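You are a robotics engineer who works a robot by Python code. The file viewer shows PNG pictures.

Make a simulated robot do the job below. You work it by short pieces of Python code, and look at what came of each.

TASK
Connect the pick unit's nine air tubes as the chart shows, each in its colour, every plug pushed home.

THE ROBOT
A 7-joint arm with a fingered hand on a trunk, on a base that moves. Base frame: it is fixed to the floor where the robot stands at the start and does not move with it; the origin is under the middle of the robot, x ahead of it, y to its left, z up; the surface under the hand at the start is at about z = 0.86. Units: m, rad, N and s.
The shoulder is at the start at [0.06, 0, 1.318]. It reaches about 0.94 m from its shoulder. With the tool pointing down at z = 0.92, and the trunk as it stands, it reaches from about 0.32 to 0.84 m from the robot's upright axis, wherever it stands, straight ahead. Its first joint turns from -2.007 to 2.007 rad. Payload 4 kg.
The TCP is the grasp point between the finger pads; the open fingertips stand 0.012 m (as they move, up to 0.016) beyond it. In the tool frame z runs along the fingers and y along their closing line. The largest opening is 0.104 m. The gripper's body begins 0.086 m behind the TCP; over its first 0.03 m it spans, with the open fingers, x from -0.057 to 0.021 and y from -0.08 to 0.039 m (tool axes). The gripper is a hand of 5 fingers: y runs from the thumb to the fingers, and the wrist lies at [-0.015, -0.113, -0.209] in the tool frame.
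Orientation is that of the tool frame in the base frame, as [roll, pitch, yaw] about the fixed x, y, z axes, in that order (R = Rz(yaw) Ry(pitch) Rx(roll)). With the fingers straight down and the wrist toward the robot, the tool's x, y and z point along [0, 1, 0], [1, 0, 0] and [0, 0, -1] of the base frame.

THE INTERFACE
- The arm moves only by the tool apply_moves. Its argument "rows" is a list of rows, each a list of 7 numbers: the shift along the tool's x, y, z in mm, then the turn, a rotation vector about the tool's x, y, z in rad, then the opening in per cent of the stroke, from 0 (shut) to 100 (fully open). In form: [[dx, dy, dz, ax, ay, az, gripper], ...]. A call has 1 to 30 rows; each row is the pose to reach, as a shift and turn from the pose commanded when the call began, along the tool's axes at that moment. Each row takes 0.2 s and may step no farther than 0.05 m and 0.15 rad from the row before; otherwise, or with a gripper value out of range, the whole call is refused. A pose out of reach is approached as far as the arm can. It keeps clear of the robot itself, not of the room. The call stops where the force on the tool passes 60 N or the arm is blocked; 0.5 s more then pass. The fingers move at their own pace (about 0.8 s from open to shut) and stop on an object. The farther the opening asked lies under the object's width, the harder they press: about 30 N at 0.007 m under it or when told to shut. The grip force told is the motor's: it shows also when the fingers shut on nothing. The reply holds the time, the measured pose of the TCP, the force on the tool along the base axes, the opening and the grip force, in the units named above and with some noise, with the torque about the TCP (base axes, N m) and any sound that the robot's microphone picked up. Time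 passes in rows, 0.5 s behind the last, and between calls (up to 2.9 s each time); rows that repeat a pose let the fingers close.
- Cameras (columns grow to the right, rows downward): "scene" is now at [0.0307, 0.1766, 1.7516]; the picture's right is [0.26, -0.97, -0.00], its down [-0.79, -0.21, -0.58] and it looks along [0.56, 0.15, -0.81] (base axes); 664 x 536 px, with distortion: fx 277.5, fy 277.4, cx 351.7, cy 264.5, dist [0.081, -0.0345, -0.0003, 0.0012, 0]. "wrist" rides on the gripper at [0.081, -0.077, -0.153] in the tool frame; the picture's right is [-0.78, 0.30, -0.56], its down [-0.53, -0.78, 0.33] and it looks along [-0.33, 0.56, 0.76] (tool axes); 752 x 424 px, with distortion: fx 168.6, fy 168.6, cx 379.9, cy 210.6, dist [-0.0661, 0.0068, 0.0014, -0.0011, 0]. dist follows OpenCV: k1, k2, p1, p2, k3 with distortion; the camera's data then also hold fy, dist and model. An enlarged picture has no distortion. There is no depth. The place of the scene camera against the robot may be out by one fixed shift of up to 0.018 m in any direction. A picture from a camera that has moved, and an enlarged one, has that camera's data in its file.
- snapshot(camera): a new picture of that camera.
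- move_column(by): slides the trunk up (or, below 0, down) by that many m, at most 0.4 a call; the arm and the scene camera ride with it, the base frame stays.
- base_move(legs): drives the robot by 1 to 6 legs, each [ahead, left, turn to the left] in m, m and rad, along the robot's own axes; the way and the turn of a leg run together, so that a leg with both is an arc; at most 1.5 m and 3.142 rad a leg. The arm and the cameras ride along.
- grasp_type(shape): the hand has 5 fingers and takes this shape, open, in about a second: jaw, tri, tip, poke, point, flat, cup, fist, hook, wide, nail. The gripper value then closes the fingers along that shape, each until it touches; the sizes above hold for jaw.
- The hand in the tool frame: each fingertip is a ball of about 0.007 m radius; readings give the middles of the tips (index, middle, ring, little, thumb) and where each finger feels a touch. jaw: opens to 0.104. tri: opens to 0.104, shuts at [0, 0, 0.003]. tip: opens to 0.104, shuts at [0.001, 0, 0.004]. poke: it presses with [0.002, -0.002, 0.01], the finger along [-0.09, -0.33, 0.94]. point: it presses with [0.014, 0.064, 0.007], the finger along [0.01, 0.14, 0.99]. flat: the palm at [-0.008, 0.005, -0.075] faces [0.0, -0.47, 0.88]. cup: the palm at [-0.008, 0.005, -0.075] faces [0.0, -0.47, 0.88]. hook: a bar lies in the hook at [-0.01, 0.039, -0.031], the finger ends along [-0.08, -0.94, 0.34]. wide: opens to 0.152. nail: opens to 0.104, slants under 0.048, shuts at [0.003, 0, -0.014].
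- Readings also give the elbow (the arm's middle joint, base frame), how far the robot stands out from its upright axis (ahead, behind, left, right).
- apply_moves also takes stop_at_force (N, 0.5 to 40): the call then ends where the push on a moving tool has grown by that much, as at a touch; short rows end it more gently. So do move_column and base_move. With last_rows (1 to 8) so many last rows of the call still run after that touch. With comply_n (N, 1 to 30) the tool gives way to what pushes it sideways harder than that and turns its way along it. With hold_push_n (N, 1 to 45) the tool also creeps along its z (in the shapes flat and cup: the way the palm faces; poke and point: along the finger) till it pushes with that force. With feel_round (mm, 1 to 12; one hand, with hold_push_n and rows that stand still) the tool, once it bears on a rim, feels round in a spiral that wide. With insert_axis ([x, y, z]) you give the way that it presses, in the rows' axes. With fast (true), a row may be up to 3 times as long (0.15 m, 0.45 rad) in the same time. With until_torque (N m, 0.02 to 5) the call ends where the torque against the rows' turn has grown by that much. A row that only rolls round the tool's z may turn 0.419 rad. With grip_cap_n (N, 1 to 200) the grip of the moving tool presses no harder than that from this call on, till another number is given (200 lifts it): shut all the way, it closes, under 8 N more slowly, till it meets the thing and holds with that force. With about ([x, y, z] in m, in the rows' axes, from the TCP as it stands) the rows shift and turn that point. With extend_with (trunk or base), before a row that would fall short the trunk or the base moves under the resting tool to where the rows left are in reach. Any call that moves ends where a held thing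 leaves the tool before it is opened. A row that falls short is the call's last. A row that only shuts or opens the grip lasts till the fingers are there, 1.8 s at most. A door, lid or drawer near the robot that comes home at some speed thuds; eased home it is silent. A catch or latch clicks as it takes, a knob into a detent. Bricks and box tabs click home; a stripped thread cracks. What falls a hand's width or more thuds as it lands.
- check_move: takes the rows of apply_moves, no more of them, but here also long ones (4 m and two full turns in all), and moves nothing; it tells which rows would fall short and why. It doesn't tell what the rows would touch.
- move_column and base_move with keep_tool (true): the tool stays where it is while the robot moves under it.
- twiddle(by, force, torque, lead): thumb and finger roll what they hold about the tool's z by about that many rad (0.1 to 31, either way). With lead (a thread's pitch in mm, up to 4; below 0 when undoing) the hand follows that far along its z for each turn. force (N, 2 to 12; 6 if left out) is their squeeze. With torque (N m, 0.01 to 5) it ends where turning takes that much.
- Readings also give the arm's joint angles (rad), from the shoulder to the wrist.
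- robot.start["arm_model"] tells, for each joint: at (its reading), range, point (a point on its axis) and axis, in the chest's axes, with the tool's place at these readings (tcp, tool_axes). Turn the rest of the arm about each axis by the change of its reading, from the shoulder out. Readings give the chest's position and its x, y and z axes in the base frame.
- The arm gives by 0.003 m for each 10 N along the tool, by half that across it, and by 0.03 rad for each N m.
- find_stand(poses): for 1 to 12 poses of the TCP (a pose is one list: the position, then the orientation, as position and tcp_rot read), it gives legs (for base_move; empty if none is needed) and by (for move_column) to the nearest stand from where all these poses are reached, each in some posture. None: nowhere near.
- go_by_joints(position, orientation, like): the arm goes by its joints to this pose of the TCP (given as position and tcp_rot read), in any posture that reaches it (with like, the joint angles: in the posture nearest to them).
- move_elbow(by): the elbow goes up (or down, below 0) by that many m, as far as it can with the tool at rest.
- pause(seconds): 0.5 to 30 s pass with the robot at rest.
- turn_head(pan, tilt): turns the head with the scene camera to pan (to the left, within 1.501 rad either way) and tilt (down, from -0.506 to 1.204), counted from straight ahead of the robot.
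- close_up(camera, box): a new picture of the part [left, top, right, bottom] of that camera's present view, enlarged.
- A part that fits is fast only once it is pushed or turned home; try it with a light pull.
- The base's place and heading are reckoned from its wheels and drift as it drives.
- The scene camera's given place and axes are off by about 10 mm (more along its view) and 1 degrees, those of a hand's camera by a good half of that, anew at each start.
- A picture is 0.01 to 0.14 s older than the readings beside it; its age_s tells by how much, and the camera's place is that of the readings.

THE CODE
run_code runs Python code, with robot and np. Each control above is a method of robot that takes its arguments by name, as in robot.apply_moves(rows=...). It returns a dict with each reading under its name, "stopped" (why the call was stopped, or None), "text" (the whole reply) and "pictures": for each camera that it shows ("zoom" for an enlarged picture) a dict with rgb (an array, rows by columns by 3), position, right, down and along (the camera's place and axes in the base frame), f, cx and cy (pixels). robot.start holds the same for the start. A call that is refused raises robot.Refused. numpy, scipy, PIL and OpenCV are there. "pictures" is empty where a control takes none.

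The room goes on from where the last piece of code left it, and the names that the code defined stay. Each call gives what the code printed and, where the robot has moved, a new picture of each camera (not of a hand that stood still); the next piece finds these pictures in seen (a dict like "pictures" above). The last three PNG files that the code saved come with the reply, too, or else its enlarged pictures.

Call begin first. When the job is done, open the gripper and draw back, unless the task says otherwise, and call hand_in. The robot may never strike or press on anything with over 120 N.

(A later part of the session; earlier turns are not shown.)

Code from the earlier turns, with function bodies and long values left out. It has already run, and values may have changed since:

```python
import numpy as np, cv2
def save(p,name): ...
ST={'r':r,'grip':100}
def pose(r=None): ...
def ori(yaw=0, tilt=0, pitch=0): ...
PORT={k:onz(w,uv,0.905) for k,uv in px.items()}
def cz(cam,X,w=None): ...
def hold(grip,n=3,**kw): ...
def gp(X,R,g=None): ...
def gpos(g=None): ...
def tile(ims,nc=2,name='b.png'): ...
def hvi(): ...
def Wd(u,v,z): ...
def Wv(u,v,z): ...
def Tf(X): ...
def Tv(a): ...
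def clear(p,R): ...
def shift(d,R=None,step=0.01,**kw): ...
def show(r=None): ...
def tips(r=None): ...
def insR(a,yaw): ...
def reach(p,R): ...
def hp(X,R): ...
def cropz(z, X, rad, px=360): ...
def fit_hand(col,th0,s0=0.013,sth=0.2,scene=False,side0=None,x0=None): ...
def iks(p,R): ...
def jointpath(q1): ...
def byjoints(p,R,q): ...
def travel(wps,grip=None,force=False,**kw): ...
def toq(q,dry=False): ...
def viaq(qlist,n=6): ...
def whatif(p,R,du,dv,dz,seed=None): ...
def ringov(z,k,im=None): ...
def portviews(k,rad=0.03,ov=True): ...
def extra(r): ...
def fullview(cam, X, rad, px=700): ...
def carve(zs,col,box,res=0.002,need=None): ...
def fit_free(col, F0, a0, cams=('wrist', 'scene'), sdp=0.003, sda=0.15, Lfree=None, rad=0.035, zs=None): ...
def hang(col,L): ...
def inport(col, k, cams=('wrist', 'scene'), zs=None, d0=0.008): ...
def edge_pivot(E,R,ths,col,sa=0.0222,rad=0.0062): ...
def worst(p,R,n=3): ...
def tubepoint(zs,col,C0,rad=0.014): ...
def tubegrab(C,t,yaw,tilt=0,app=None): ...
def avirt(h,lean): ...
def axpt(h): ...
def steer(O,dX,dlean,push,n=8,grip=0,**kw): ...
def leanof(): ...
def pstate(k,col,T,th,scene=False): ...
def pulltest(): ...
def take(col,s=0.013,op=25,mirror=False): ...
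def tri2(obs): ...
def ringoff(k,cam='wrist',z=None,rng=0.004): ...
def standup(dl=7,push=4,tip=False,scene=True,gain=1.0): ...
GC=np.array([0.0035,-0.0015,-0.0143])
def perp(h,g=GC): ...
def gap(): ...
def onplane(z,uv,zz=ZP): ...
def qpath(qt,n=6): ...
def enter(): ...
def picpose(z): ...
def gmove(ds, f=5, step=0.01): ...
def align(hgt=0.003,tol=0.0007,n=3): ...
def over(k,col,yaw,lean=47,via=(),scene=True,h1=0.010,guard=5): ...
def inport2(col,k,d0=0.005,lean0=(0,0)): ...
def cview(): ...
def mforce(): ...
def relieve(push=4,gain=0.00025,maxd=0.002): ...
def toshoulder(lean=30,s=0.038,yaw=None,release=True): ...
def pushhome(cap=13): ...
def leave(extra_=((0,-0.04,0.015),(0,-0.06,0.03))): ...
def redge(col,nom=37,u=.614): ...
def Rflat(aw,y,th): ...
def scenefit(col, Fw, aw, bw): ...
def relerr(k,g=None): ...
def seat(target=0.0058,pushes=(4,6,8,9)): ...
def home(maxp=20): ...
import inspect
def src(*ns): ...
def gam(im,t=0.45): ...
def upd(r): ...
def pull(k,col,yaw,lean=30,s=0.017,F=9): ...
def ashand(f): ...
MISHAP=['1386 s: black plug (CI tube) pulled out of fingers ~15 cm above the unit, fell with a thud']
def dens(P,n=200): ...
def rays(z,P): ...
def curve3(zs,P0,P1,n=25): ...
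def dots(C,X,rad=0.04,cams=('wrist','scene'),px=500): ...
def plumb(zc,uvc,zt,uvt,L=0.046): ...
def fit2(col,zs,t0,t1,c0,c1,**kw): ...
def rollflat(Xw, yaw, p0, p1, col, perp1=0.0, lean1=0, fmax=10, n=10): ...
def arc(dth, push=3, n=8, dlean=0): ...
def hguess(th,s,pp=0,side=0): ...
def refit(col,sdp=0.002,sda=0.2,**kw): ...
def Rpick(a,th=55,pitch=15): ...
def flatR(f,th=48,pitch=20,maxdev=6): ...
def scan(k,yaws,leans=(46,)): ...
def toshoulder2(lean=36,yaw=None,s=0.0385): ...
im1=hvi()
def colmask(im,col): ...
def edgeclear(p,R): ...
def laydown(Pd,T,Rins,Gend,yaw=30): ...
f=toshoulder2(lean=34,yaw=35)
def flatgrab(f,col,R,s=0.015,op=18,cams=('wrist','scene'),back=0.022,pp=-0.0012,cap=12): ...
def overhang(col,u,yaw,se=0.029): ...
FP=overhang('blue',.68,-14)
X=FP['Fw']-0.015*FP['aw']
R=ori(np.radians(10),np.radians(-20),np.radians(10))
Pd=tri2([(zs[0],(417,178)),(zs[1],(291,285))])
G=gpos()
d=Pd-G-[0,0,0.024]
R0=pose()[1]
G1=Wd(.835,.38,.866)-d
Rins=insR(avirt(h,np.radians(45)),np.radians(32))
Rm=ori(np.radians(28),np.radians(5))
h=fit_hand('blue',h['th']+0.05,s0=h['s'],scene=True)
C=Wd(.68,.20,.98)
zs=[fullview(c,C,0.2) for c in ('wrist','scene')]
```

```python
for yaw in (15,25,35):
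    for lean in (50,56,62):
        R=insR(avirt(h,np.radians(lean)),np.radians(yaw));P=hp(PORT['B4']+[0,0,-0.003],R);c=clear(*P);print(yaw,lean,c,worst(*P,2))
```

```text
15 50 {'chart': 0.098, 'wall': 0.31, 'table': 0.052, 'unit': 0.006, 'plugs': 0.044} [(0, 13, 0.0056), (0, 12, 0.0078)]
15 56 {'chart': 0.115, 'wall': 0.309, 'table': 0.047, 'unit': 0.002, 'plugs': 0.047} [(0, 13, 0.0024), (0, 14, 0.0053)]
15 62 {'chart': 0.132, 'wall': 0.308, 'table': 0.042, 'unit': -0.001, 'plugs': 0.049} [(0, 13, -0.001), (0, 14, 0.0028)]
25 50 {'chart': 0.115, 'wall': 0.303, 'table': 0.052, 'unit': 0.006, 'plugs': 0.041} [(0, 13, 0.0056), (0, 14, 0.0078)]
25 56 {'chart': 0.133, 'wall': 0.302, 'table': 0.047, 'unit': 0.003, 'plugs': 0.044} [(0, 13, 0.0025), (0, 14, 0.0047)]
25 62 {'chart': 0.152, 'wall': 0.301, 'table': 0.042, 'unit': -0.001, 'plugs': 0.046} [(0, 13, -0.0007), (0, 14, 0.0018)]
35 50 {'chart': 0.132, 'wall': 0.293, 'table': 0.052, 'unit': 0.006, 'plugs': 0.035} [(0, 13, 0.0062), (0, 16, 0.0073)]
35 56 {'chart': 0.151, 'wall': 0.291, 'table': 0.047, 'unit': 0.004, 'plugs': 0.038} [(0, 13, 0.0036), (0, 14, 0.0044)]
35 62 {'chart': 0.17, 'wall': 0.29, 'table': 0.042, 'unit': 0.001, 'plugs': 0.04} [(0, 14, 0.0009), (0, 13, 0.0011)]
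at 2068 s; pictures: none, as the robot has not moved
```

```python
upd(robot.move_elbow(by=0.1))
over('B4','blue',30,lean=54,via=[(Wd(.598,.045,.96),None)],h1=0.009,guard=3.5)
e=enter();h=pstate('B4','blue',ST['T'],ST['h']['th'],scene=True);print(np.round(perp(h),4));tile(h['ims']+portviews('B4'),4)
```

```text
hand fit: s 14.5 theta 87.3 side -0.1 roll 4.8 off [ 0.  -0.1  0.2] tip [-21.9  -1.4 -13. ] score 845 spread 0.7mm [-0.6 -0.5]
ring B4 wrist off mm 1.6 -0.7 score 28.7
hand fit: s 14.5 theta 87.9 side -0.5 roll 61.9 off [ 0.  -0.   0.3] tip [-22.   -1.5 -13.2] score 875 spread 0.2mm [-0.4  0.7]
ring B4 wrist off mm -0.1 -1.2 score 27.8
ring B4 scene off mm 2.4 2.0 score 15.6
tip-ring [ 0.9 -1.1  4.3]
G [0.5971 0.0646 0.9415] F [0.6, 0.0, 0.3] elbow [ 0.525 -0.2    1.381] arm-chart 0.200 q [0.611, 1.372, 0.241, 1.728, 1.143, 0.883, -1.824] 
{'chart': 0.134, 'wall': 0.298, 'table': 0.053, 'unit': 0.009, 'plugs': 0.037}
ring B4 wrist off mm -0.1 -1.2 score 27.5
ring B4 scene off mm 2.6 2.2 score 16.0
tip-ring [ 0.9 -1.1  4.4]
ring B4 wrist off mm -0.4 -0.5 score 20.3
ring B4 scene off mm 1.5 4.4 score 14.2
tip-ring [-0.6 -0.2  4. ]
stopped in row 4: th
ring B4 wrist off mm 0.5 -2.1 score 27.0
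ring B4 scene off mm -0.4 4.4 score 13.2
tip-ring [ 0.5 -0.9  2.2] by arm 1.6 [ 1.1 -0.2  2.8]
hand fit: s 14.7 theta 88.6 side -2.3 roll 5.2 off [-0.   0.5  0.6] tip [-22.5  -1.7 -12.9] score 914 spread 0.3mm [-0.4  0.5]
 lean 53.9 plug axis [ 0.253 -0.511 -0.821] incl 34.8 tip-T [ 0.5 -1.   1.7] O-T [-6.3 12.6 23.6] F [ 1.1 -0.2  2.8] unit 0.005
[0.0007 0.014  0.0009]
at 2080 s; pictures: scene, wrist, b.png
```

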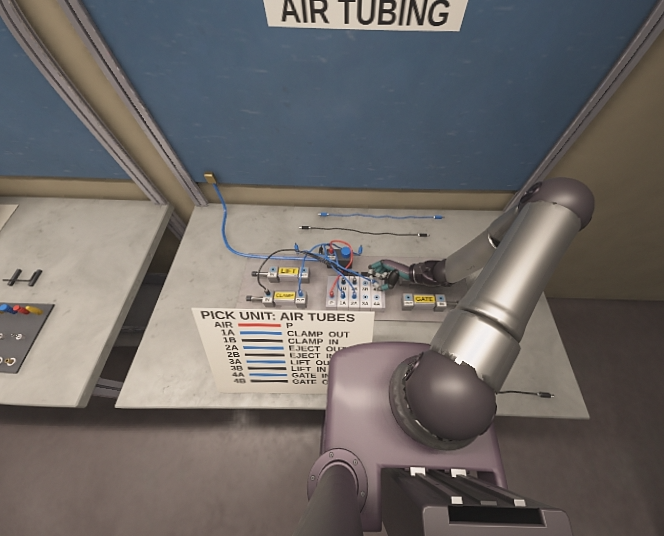

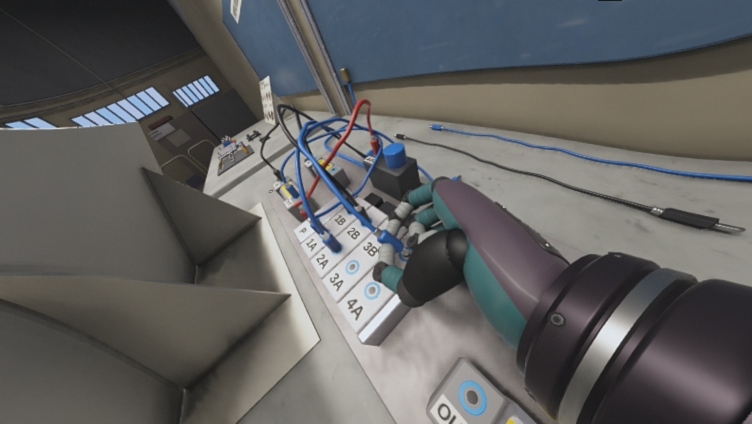

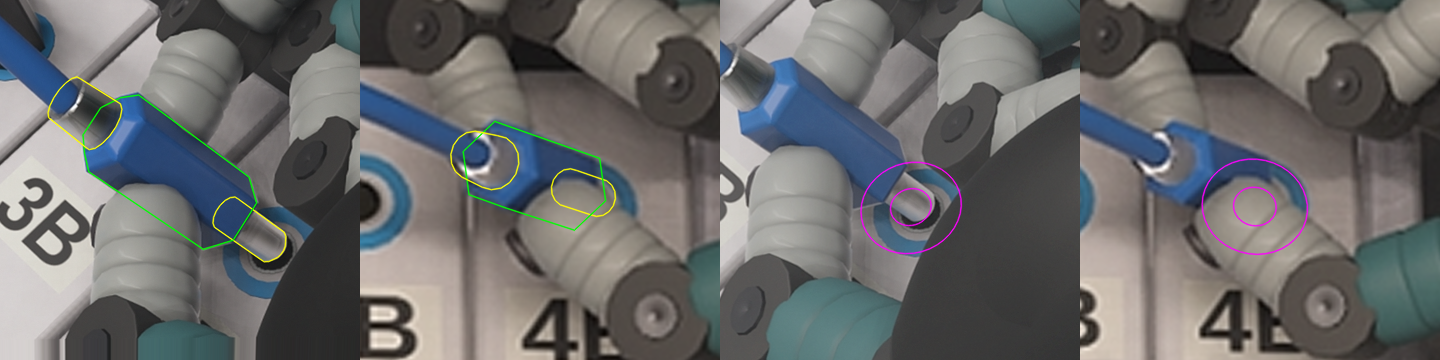

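```python
gmove([(0,0,0.015)],f=4)
R=ori(np.radians(8),0,np.radians(3))
travel([gp(Wd(.612,.04,.955),ori(np.radians(20),np.radians(25))),gp(Wd(.616,.008,.945),R)],step=0.008,stop_at_force=3.5);show()
h=fit_hand('blue',np.radians(75),s0=h['s']);ST['h']=h;print(np.round(perp(h),4))
off,_=ringoff('B4');E=Wd(.612,.0265,.9068)+off
ims=edge_pivot(E,R,[45],'blue',sa=.0305,rad=.004);h=ST['h'];print(np.round(perp(h),4));tile(ims+[hvi()],3)
```

```text
G [0.6175 0.0064 0.9446] F [0.5, -0.5, 0.0] elbow [0.543 0.023 1.491] arm-chart 0.069 q [-0.079, 1.03, -0.157, 2.19, 2.848, 0.696, -2.951] 
hand fit: s 14.7 theta 86.3 side -1.1 roll 6.0 off [0.1 0.8 1.3] tip [-22.8  -1.5 -11.7] score 524 spread 0.2mm 
[0.0009 0.0144 0.0005]
ring B4 wrist off mm 0.1 -0.2 score 89.1
w 0.0069 gf 11.8 F [0.2, -1.0, 2.6] i [3.9, 8.8, -13.7] t [2.9, -12.7, -16.0] touch [2.7, 4.3, -13.0] [2.2, -6.9, -16.6] 
edge in tool [15.7 -0.  -7.6] aim [14.   0.  -8.4]
hand fit: s 13.4 theta 50.8 side -1.6 roll 3.9 off [-1.4  0.4 -1.7] tip [-17.7  -2.3  -0.5] score 319 spread 0.1mm 
[-0.0027  0.0132 -0.0001]
at 2093 s; pictures: scene, wrist, b.png
```

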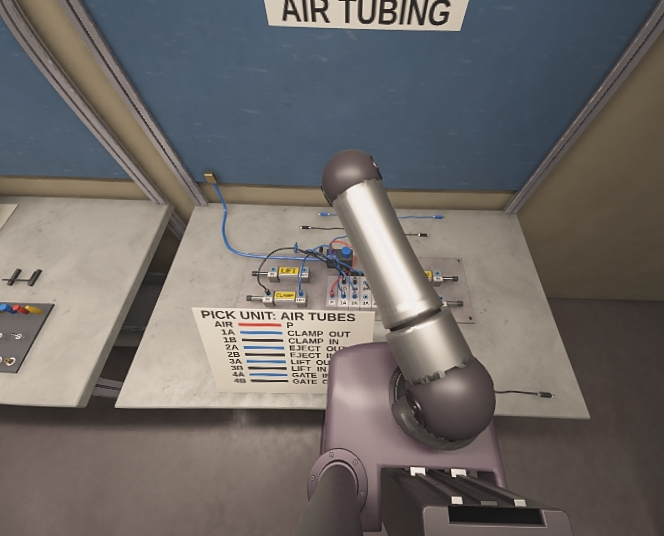

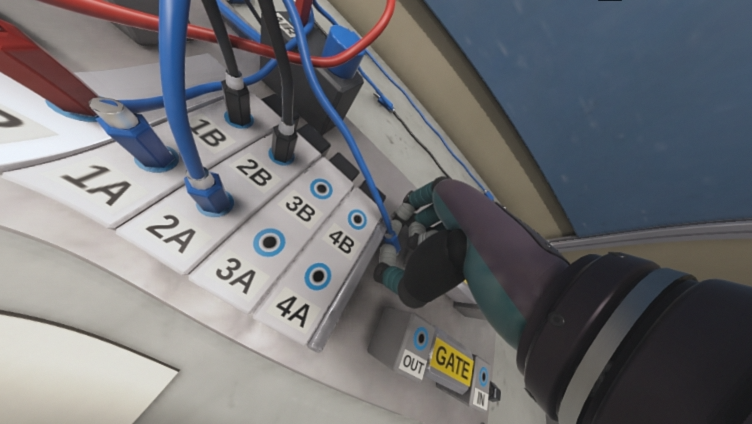

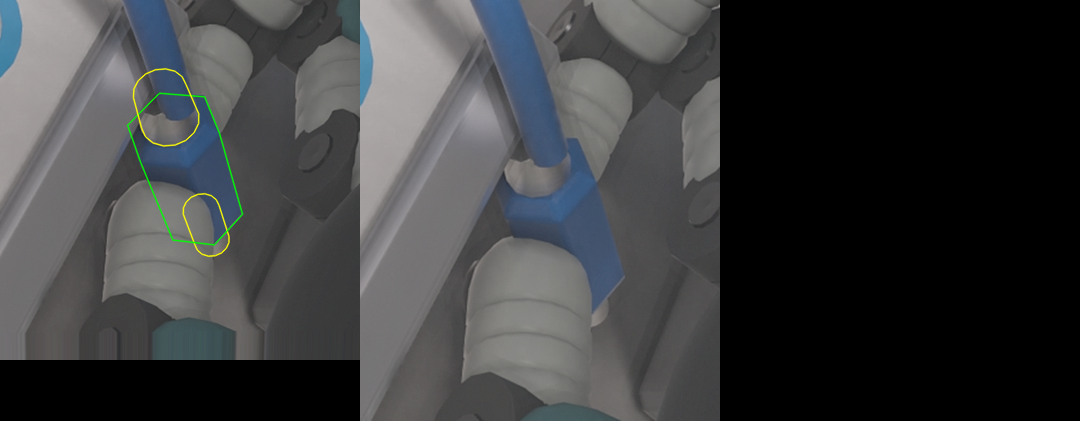

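```python
shift(Wv(0,-0.001,0.006),step=0.002);im0=hvi()
h=fit_hand('blue',h['th'],s0=h['s']);ST['h']=h;print(np.round(perp(h),4))
ims=edge_pivot(E,R,[40],'blue',sa=.022,rad=.0062);h=ST['h'];print(np.round(perp(h),4))
hold(0,3,grip_cap_n=20);tips();im1=hvi()
shift(Wv(0,-0.004,0.002),step=0.003);gmove([(0,-0.002,0.04)],f=4);tips()
h=fit_hand('blue',h['th'],s0=h['s']);ST['h']=h;print(np.round(perp(h),4));tile([im0]+ims+[im1,h['im']],4)
```

```text
hand fit: s 13.5 theta 54.1 side -0.3 roll 2.8 off [-1.1  0.5 -1.6] tip [-18.7  -1.8  -1.1] score 392 spread 0.1mm 
[-0.0023  0.0138 -0.0002]
w 0.0008 gf 0.1 F [1.3, -3.2, 1.0] i [4.8, 3.7, -16.5] t [3.4, -7.2, -17.0] touch None None ('OTHERS', [[-0.0051, -0.0012, -0.0324], None, None])
edge in tool [11.2  0.2 -3.6] aim [10.5  0.  -2.9]
Traceback (most recent call last):
  File "code318", line 3, in <module>
    ims=edge_pivot(E,R,[40],'blue',sa=.022,rad=.0062);h=ST['h'];print(np.round(perp(h),4))
  File "code88", line 18, in edge_pivot
    if not span(): ims.append(hvi());tile(ims,4);raise Halt('lost in pivot')
                                                 ^^^^^^^^^^^^^^^^^^^^^^^^^^^
Halt: lost in pivot
at 2100 s; pictures: scene, wrist, b.png
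```

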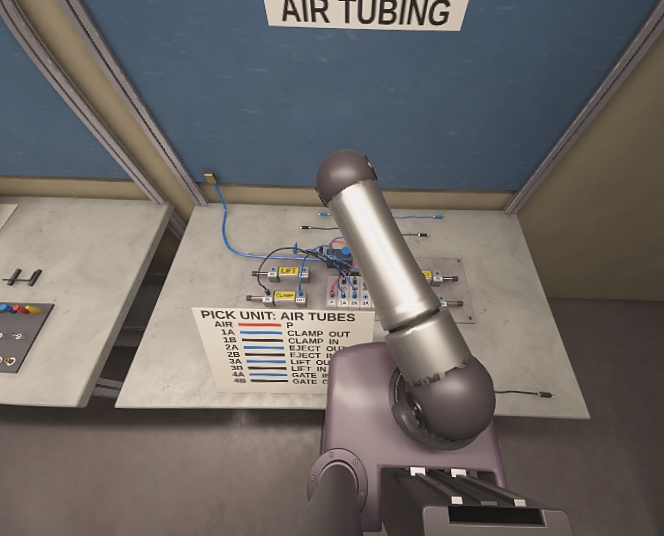

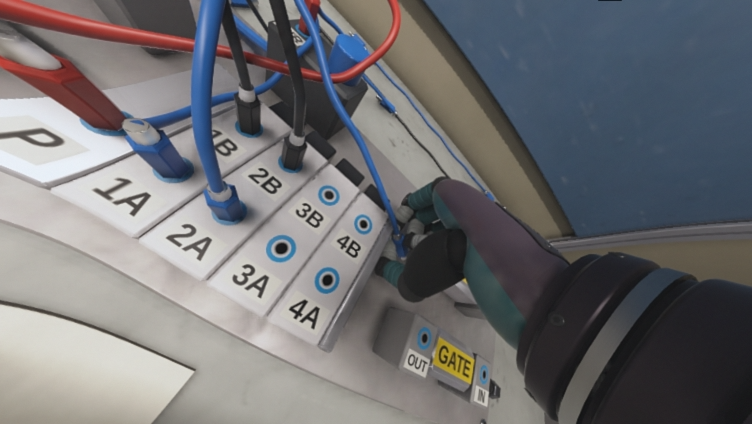

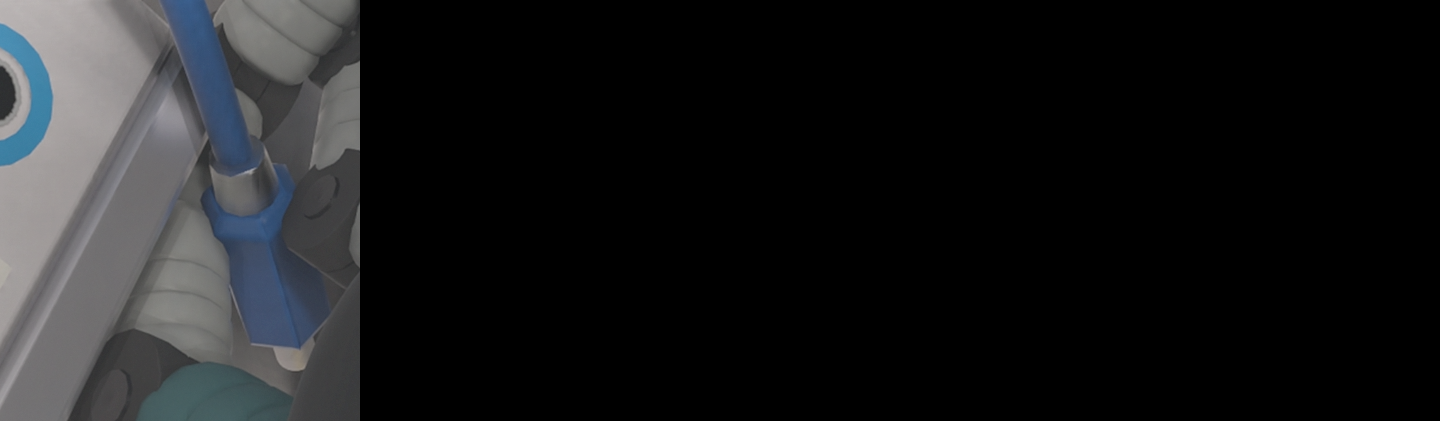

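```python
MISHAP.append('2100 s: blue plug popped out of pinch at the manifold edge (no fall), fingers touched manifold side 3 N')
shift(Wv(0,-0.004,0),step=0.002);hold(30,4);im0=hvi()
gmove([(0,-0.008,0.02),(0,-0.01,0.03)],f=4);show()
C=Wd(.612,.02,.915)
z2=[cropz(cz(c,C),C,0.05,px=600) for c in ('wrist','scene')]
tile([gam(z['rgb'],0.5) for z in z2],2)
```

```text
G [ 0.6142 -0.0029  0.9517] F [0.1, 0.5, -0.1] elbow [0.532 0.129 1.461] arm-chart 0.077 q [-0.424, 1.129, -0.532, 2.206, 2.634, 0.846, -2.473]
at 2106 s; pictures: scene, wrist, b.png
```

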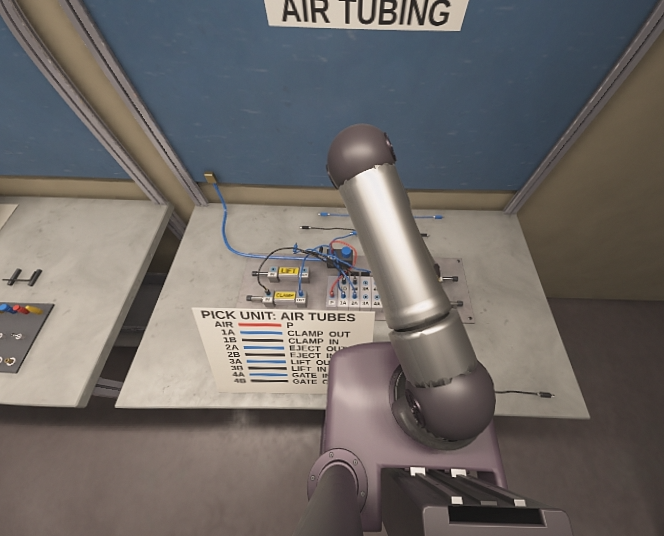

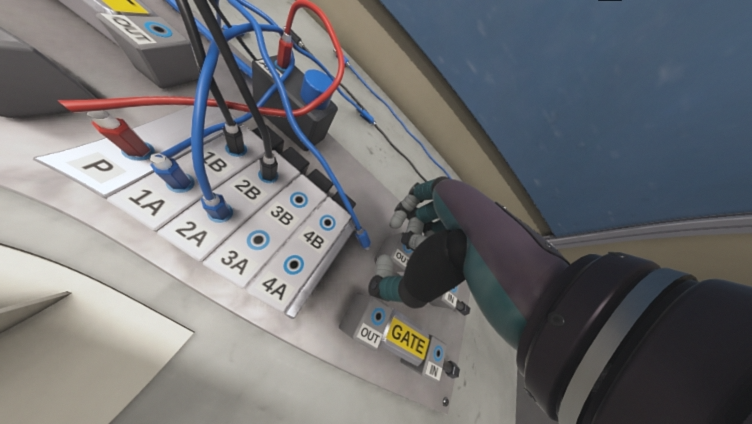

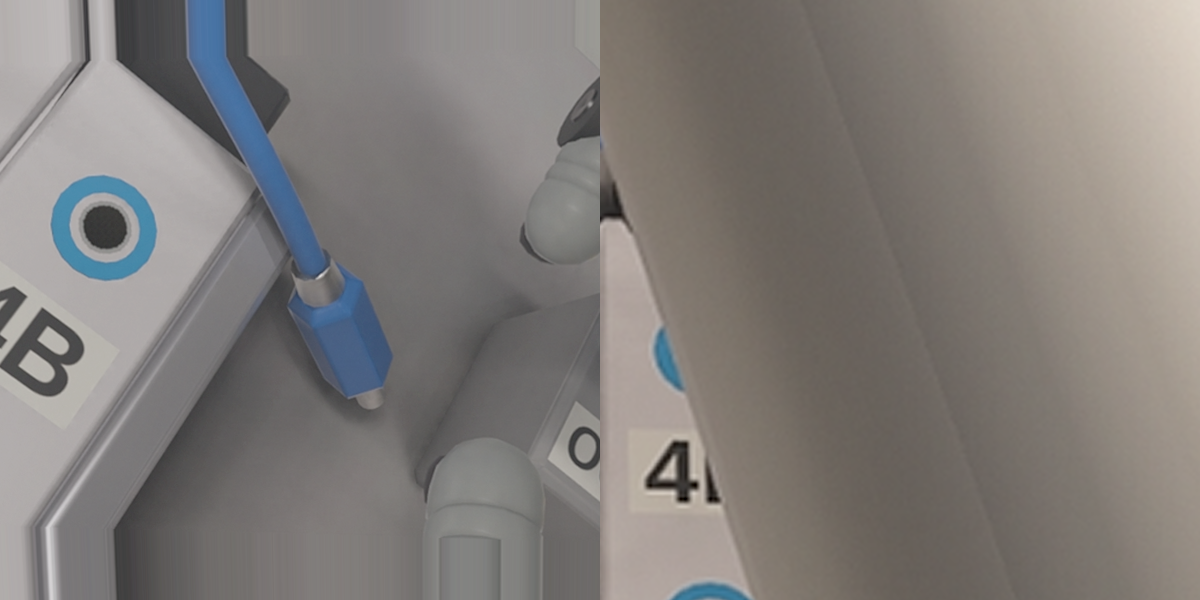

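```python
za=cz('wrist',C,w=110)
travel([gp(Wd(.615,-.015,.965),ori(np.radians(20),np.radians(30)))],step=0.012,stop_at_force=4);show()
z2=[cropz(za,C,0.05,px=600)]+[cropz(cz(c,C,w=110),C,0.05,px=600) for c in ('wrist','scene')]
tile([gam(z['rgb'],0.5) for z in z2],3)
```

```text
G [ 0.6147 -0.0169  0.9649] F [-0.6, -0.4, 0.0] elbow [ 0.568 -0.009  1.439] arm-chart 0.182 q [0.023, 1.194, -0.489, 1.962, 1.878, 1.218, -2.159]
at 2108 s; pictures: scene, wrist, b.png
```

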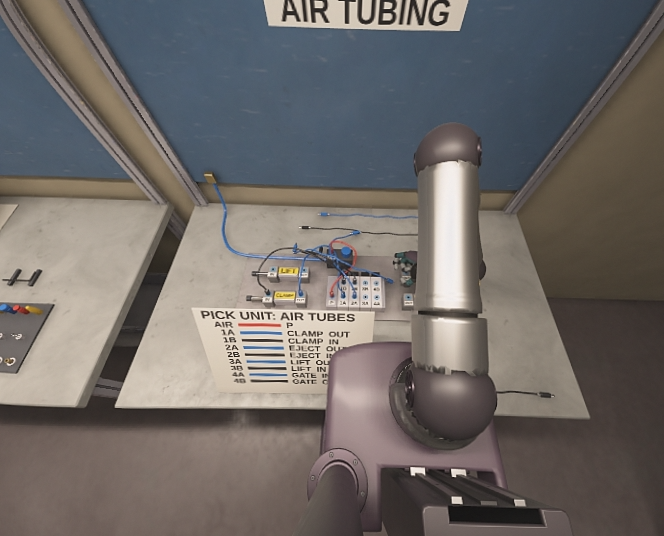

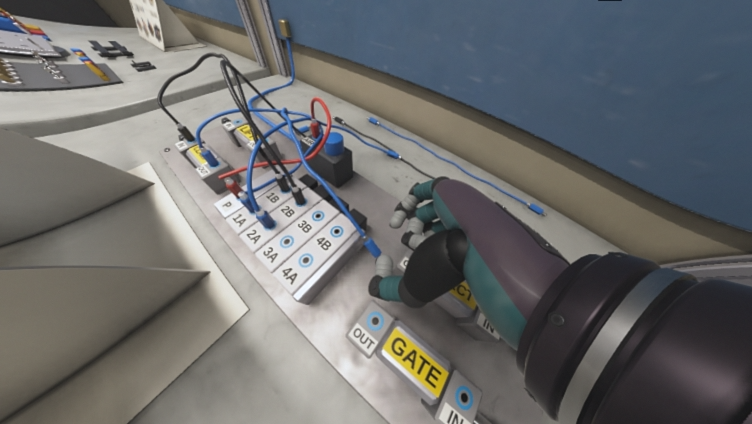

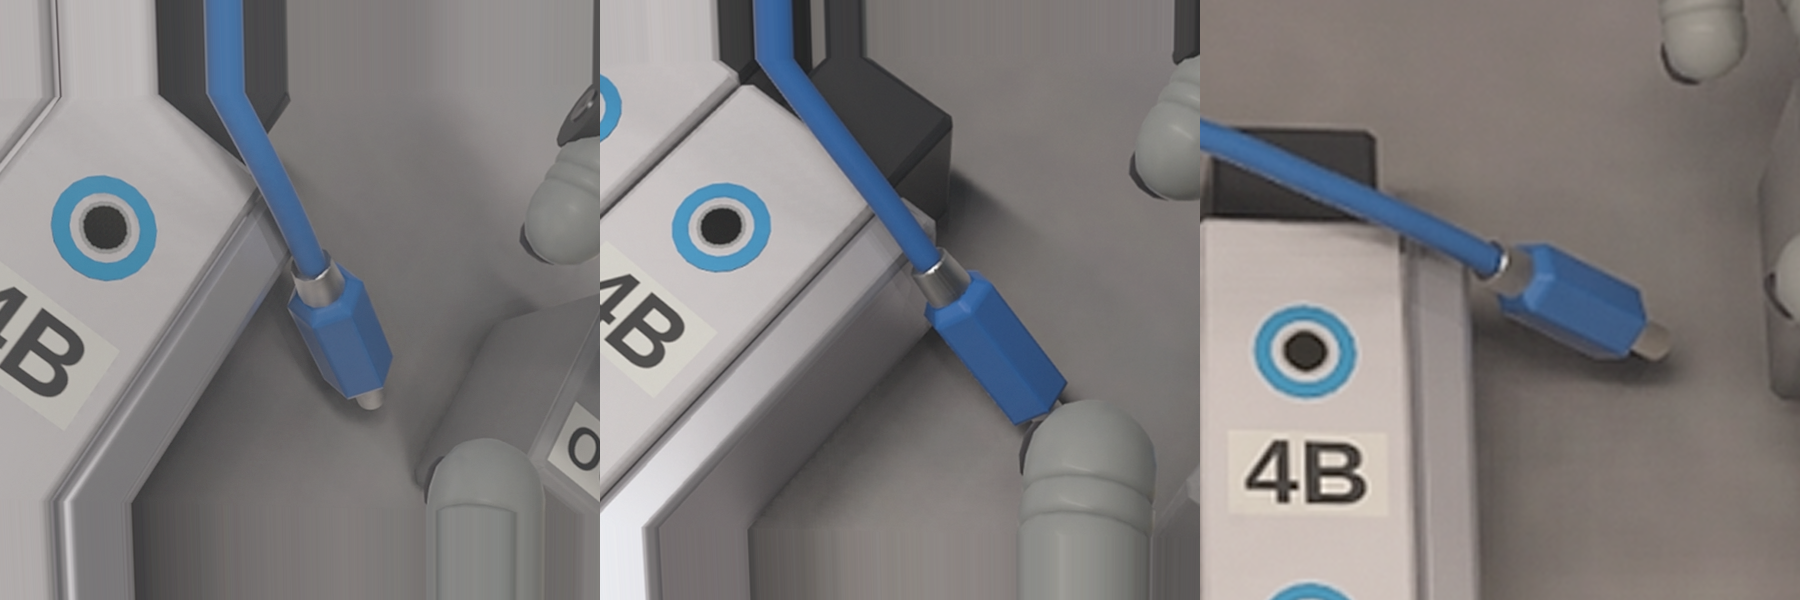

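```python
tp=tri2([(z2[0],(373,403)),(z2[2],(462,347))]);ce=tri2([(z2[0],(310,265)),(z2[1],(330,265)),(z2[2],(295,262))]);print(Tf(tp),Tf(ce),np.linalg.norm(tp-ce))
a0=(tp-ce)/np.linalg.norm(tp-ce)
FP=fit_free('blue',tp-0.012*a0,a0,sdp=0.0015,sda=0.08,zs=[za,cz('wrist',C,w=110),cz('scene',C)]);print(Tf(FP['Fw']),Tv(FP['aw']),Tv(FP['bw']));tile(FP['ims'],3)
for th in (30,40):
    for pitch in (20,0,-20):
        R=flatR(FP,th,pitch,maxdev=12);P=gp(FP['Fw']-0.015*FP['aw'],R,GC);print(th,pitch,Tv(R[:,2]).round(2),clear(*P),worst(*P,2))
```

```text
[ 0.6177 -0.0119  0.8863] [0.6204 0.0207 0.9123] 0.04184613891958601
free fit: tip [ 0.6206 -0.0134  0.8817] axis [-0.03 -0.78 -0.62] Lfree 67.7 score 1129 spread 0.3
[ 0.621  -0.004   0.8892] [-0.0322 -0.7801 -0.6248] [ 0.7182 -0.4528  0.5283]
flat pitch 47, used 35
30 20 [-0.31 -0.41 -0.86] {'chart': 0.111, 'wall': 0.271, 'table': 0.016, 'unit': 0.006, 'plugs': 0.059} [(0, 0, 0.0097), (1, 2, 0.0126)]
flat pitch -13, used -1
30 0 [-0.01 -0.36 -0.93] {'chart': 0.027, 'wall': 0.288, 'table': 0.033, 'unit': 0.007, 'plugs': 0.023} [(0, 6, 0.0066), (0, 7, 0.0101)]
flat pitch -13, used -20
30 -20 [ 0.16 -0.39 -0.91] {'chart': 0.018, 'wall': 0.295, 'table': 0.024, 'unit': -0.004, 'plugs': -0.001} [(0, 7, -0.0036), (0, 6, -0.0021)]
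flat pitch 47, used 35
40 20 [-0.38 -0.26 -0.89] {'chart': 0.119, 'wall': 0.268, 'table': 0.016, 'unit': 0.006, 'plugs': 0.082} [(0, 0, 0.0096), (1, 2, 0.0129)]
flat pitch -13, used -1
40 0 [-0.   -0.2  -0.98] {'chart': 0.031, 'wall': 0.288, 'table': 0.033, 'unit': 0.008, 'plugs': 0.042} [(0, 6, 0.0077), (9, 12, 0.0104)]
flat pitch -13, used -20
40 -20 [ 0.21 -0.23 -0.95] {'chart': 0.007, 'wall': 0.296, 'table': 0.024, 'unit': -0.002, 'plugs': 0.021} [(0, 7, -0.0021), (0, 6, -0.0011)]
at 2108 s; pictures: b.png
```

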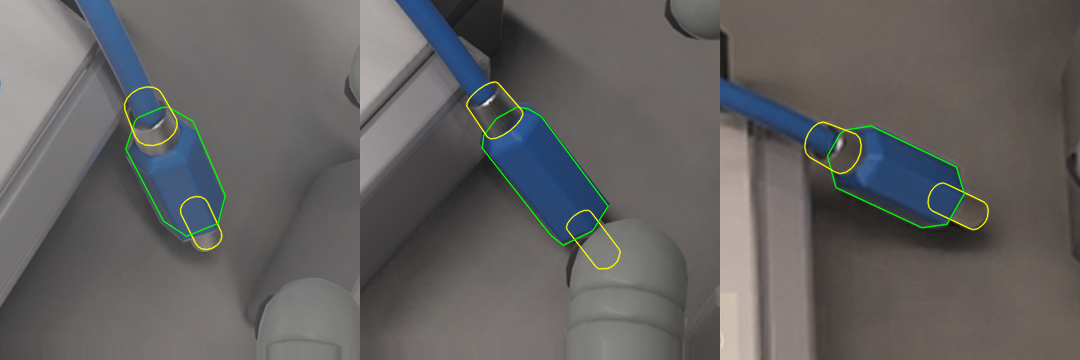

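```python
R=flatR(FP,41,-5,maxdev=8);X=FP['Fw']-0.015*FP['aw']
travel([gp(X+Wv(0,-0.015,0.045),R,GC)],grip=20,step=0.012,stop_at_force=4);show()
h=flatgrab(FP,'blue',R,s=0.015,cams=('wrist',),pp=-0.0005,cap=12)
hold(0,3,grip_cap_n=20);tips();h=fit_hand('blue',h['th'],s0=h['s']);ST['h']=h;print(np.round(perp(h),4));tile([h['im'],hvi()],2,'a.png')
```

```text
flat pitch -13, used -5
G [ 0.6234 -0.0091  0.9455] F [1.1, -0.6, 0.3] elbow [0.37  0.32  1.262] arm-chart -0.003 q [-1.187, 1.726, -0.951, 2.204, 2.861, 0.827, -1.56] 
Traceback (most recent call last):
  File "code322", line 2, in <module>
    travel([gp(X+Wv(0,-0.015,0.045),R,GC)],grip=20,step=0.012,stop_at_force=4);show()
    ~~~~~~^^^^^^^^^^^^^^^^^^^^^^^^^^^^^^^^^^^^^^^^^^^^^^^^^^^^^^^^^^^^^^^^^^^^
Halt: elbow near chart
at 2112 s; pictures: scene, wrist
```

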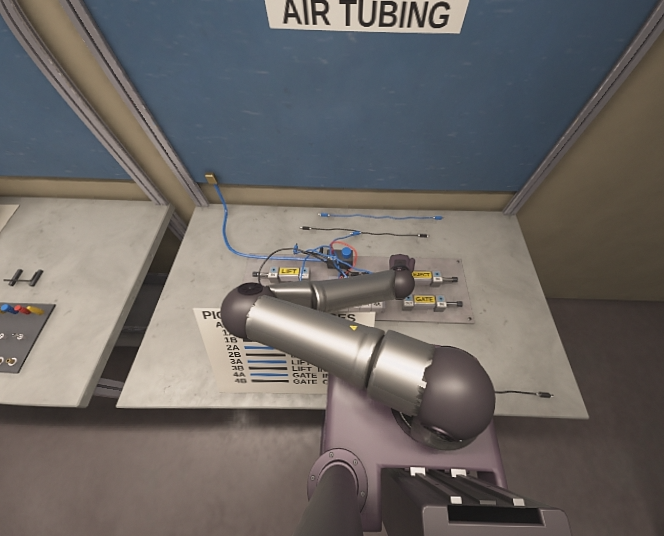

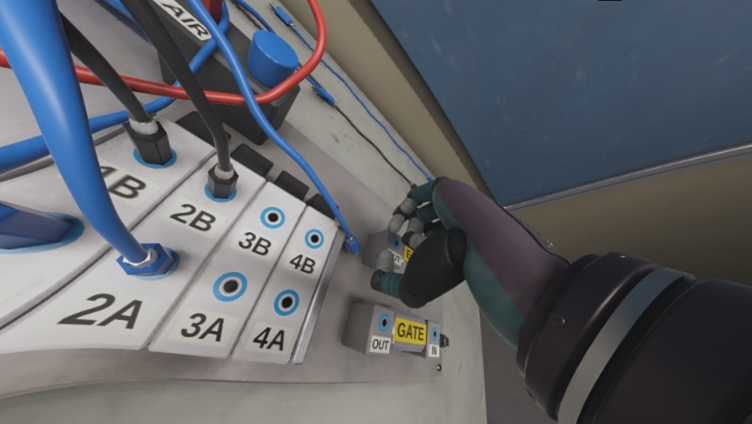

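```python
upd(robot.move_column(by=0.10));show()
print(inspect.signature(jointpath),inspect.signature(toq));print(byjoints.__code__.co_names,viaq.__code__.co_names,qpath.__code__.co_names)
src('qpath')
Rt_=ori(np.radians(15),np.radians(20));P=gp(Wd(.63,-.10,1.12),Rt_)
S=iks(*P);print(type(S));print(S if not isinstance(S,(list,tuple)) else [np.round(s,2) if isinstance(s,np.ndarray) else s for s in S][:12])
```

```text
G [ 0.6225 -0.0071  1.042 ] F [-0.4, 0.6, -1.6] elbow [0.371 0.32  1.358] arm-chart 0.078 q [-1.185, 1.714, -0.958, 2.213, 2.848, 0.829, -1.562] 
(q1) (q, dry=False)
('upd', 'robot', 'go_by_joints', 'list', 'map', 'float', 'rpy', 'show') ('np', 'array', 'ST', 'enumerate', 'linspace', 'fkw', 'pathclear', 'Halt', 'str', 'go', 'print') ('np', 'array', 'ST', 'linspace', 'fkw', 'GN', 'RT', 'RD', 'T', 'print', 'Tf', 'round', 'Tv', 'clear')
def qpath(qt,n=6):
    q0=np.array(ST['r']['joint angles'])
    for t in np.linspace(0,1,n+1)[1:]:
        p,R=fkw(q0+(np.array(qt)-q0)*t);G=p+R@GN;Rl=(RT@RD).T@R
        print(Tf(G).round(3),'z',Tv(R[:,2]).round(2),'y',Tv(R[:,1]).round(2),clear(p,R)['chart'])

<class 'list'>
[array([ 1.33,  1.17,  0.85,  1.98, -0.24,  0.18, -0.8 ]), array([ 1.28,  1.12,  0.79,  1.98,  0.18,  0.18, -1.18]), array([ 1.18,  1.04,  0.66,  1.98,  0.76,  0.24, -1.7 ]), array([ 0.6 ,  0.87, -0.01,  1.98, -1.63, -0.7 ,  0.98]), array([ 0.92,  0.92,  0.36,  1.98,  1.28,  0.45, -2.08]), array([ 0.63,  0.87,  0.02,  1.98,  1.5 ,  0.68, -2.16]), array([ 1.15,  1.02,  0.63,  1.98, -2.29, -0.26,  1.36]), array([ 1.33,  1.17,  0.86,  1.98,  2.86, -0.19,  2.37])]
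at 2114 s; pictures: scene, wrist
```

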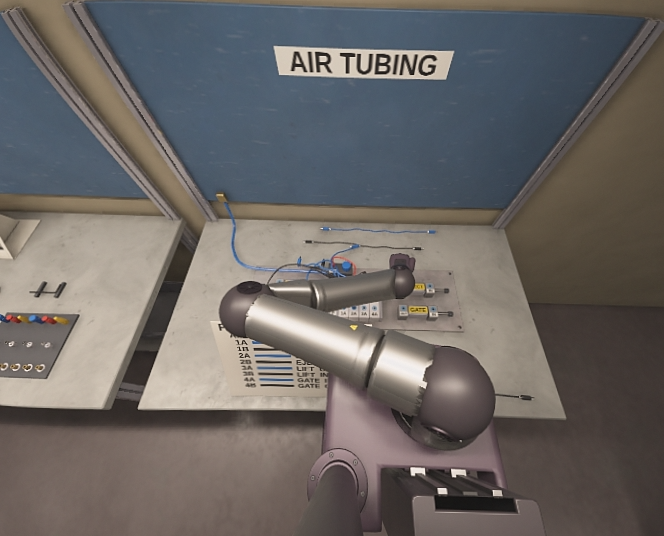

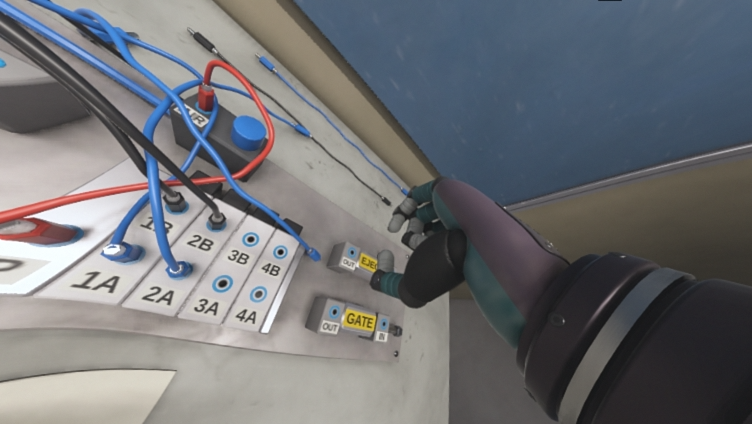

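```python
def tobranchA(P):
    S=[q for q in iks(*P) if q[5]<-0.2 and q[4]<0 and q[4]>-2.7];q=min(S,key=lambda q:abs(q[2]));print(np.round(q,2));byjoints(P[0],P[1],q)
travel([gp(Wd(.63,-.06,1.16),ori(np.radians(5),np.radians(10))),gp(Wd(.62,-.22,1.22),Rt_)],step=0.025);show()
upd(robot.move_elbow(by=0.2));show()
tobranchA(gp(Wd(.62,-.22,1.22),Rt_))
upd(robot.move_column(by=-0.10));show()
```

```text
G [ 0.6206 -0.2194  1.2191] F [0.2, -0.3, -0.4] elbow [ 0.571 -0.01   1.531] arm-chart 0.292 q [0.021, 1.218, -1.229, 1.794, 1.758, 1.724, -1.895] 
G [ 0.6218 -0.2208  1.2188] F [0.1, -0.5, 0.4] elbow [ 0.402 -0.165  1.676] arm-chart 0.300 q [0.794, 0.707, -0.066, 1.792, 1.035, 0.934, -1.752] 
[ 0.79  0.71 -0.07  1.79 -2.11 -0.94  1.39]
G [ 0.6202 -0.2192  1.2205] F [0.1, 0.8, 0.7] elbow [ 0.401 -0.164  1.677] arm-chart 0.300 q [0.789, 0.702, -0.073, 1.799, -2.101, -0.935, 1.382] 
G [ 0.6204 -0.2198  1.1207] F [0.3, 0.2, 0.7] elbow [ 0.397 -0.167  1.578] arm-chart 0.224 q [0.806, 0.698, -0.054, 1.798, -2.117, -0.93, 1.393]
at 2127 s; pictures: scene, wrist
```

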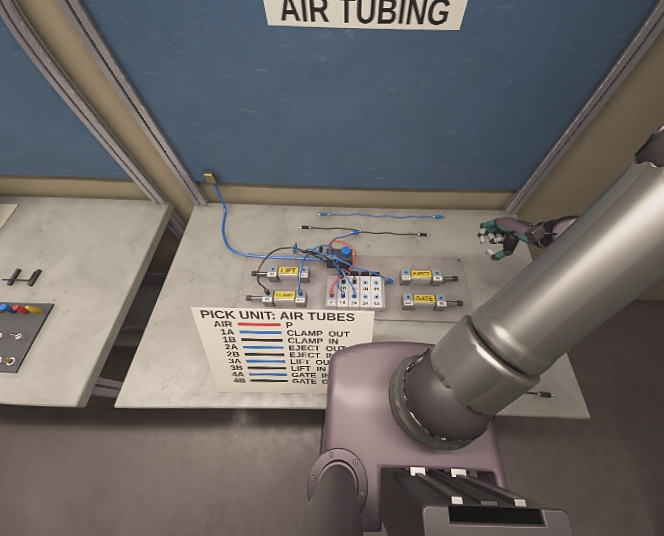

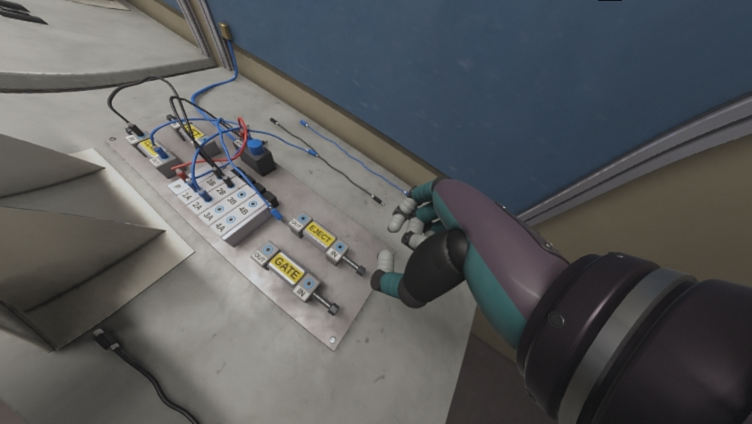

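```python
z1=fullview('scene',Wd(.70,.17,.92),0.2);save(gam(z1['rgb'],.5),'a.png')
R=flatR(FP,41,-5,maxdev=8);X=FP['Fw']-0.015*FP['aw']
travel([gp(Wd(.63,-.05,1.02),ori(np.radians(10),np.radians(10))),gp(X+Wv(0,-0.015,0.05),R,GC)],grip=20,step=0.015,stop_at_force=4);show()
f=fit_free('blue',FP['Fw'],FP['aw'],sdp=0.002,sda=0.08,cams=('wrist',));tile(f['ims'])
```

```text
flat pitch -13, used -5
G [ 0.6248 -0.0086  0.9497] F [0.1, -0.4, 0.2] elbow [0.541 0.067 1.481] arm-chart 0.024 q [-0.223, 1.061, -0.126, 2.218, 0.316, -0.815, -0.052] 
Traceback (most recent call last):
  File "code325", line 3, in <module>
    travel([gp(Wd(.63,-.05,1.02),ori(np.radians(10),np.radians(10))),gp(X+Wv(0,-0.015,0.05),R,GC)],grip=20,step=0.015,stop_at_force=4);show()
    ~~~~~~^^^^^^^^^^^^^^^^^^^^^^^^^^^^^^^^^^^^^^^^^^^^^^^^^^^^^^^^^^^^^^^^^^^^^^^^^^^^^^^^^^^^^^^^^^^^^^^^^^^^^^^^^^^^^^^^^^^^^^^^^^^^
Halt: elbow near chart
at 2141 s; pictures: scene, wrist, a.png
```

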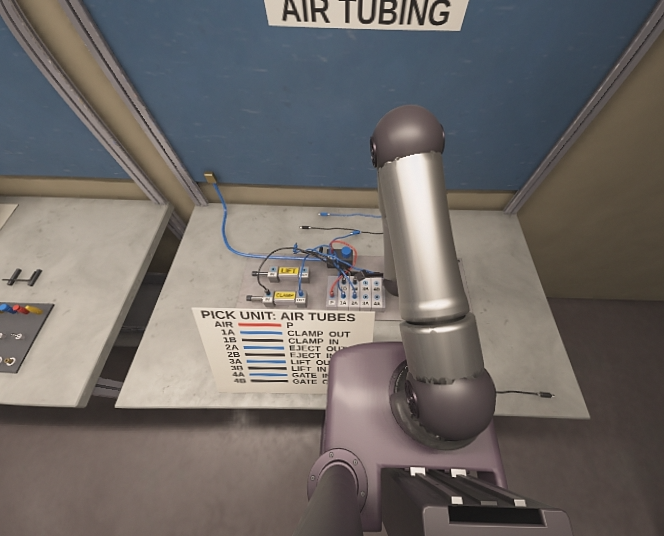

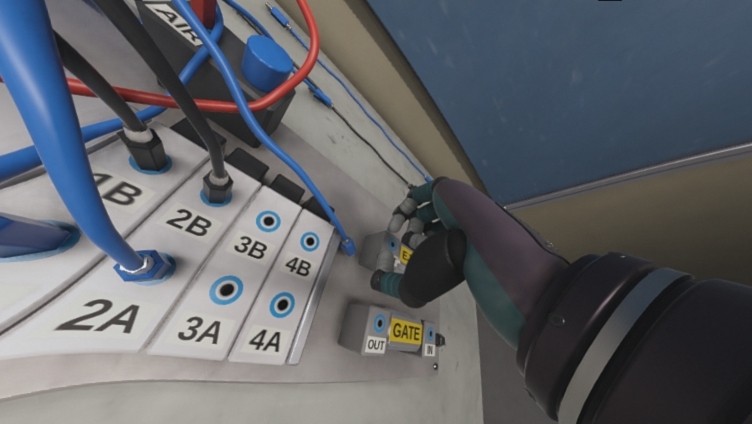

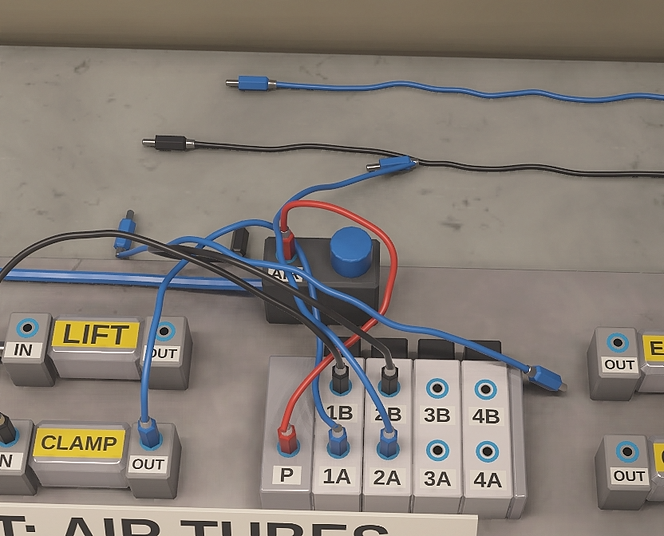

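```python
import inspect
show()
print(Tf(FP['Fw']),Tv(FP['aw']),Tv(FP['bw']))
for th in (41,45,50):
    for pitch in (-13,-5,0,5,35,47):
        R=flatR(FP,th,pitch,maxdev=14)
        n=R@np.array([0,0,1.]);n=n-FP['aw']*(n@FP['aw']);n/=np.linalg.norm(n);X=FP['Fw']-0.015*FP['aw']+0.0005*n
        print(th,pitch,clear(*gp(X,R,GC)),worst(*gp(X,R,GC)),'reach %.3f'%reach(*gp(X,R,GC)))
fullview('scene') if False else None
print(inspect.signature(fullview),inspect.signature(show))
```

```text
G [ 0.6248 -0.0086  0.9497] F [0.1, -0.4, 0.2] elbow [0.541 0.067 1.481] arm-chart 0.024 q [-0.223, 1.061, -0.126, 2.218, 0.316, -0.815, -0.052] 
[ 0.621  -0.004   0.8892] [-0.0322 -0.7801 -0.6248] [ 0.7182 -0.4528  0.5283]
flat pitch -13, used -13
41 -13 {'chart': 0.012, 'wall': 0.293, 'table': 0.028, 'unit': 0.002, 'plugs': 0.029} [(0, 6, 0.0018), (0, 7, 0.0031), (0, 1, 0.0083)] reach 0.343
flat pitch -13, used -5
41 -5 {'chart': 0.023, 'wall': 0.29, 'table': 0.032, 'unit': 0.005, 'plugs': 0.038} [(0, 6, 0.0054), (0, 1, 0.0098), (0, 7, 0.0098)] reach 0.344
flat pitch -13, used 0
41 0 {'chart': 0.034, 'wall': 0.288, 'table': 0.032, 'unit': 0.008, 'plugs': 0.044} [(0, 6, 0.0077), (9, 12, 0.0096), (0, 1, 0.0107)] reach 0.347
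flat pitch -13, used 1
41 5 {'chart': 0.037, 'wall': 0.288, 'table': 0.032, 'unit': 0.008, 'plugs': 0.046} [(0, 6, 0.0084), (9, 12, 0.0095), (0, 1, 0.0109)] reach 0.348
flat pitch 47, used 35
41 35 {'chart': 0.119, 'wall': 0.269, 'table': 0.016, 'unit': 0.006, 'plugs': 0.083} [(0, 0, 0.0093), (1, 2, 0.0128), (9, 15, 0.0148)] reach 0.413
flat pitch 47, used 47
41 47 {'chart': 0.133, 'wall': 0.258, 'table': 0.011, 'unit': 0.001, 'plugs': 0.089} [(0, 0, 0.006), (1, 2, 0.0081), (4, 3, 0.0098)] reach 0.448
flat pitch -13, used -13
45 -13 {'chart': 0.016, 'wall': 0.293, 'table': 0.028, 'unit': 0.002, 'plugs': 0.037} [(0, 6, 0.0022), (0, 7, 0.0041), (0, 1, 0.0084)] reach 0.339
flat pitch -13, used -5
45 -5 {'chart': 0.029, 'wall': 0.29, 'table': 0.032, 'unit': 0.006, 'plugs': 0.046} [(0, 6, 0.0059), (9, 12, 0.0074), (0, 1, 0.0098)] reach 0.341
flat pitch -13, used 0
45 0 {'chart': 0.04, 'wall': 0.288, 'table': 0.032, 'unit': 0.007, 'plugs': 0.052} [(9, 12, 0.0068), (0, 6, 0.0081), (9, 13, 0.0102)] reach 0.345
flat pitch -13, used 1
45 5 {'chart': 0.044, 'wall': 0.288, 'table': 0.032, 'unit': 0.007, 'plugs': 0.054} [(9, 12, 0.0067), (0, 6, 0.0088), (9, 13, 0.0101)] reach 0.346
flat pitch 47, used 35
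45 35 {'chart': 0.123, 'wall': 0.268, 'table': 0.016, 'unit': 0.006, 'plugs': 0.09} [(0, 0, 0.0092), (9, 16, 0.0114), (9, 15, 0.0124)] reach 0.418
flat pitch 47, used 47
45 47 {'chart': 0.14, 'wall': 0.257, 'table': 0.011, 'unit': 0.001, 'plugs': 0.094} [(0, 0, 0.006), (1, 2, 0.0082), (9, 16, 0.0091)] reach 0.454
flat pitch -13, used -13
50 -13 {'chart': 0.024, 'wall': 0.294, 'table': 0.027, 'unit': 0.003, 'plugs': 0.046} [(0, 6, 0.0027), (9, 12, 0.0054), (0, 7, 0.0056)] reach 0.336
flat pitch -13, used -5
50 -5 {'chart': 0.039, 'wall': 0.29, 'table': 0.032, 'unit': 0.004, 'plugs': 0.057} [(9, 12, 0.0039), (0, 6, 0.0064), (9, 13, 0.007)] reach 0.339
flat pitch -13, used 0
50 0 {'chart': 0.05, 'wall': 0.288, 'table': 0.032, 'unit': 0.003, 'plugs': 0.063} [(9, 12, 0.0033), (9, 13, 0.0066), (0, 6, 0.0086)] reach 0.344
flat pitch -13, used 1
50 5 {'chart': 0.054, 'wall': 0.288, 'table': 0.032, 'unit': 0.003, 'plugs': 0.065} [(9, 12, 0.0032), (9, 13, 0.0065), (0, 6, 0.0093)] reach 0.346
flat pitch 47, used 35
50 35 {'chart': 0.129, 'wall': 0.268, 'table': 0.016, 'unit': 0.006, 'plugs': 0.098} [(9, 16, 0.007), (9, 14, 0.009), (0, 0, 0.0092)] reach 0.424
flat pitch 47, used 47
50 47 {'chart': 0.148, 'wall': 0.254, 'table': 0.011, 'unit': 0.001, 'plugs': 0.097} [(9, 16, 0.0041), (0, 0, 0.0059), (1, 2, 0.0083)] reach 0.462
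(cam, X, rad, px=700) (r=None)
at 2141 s; pictures: none, as the robot has not moved
```

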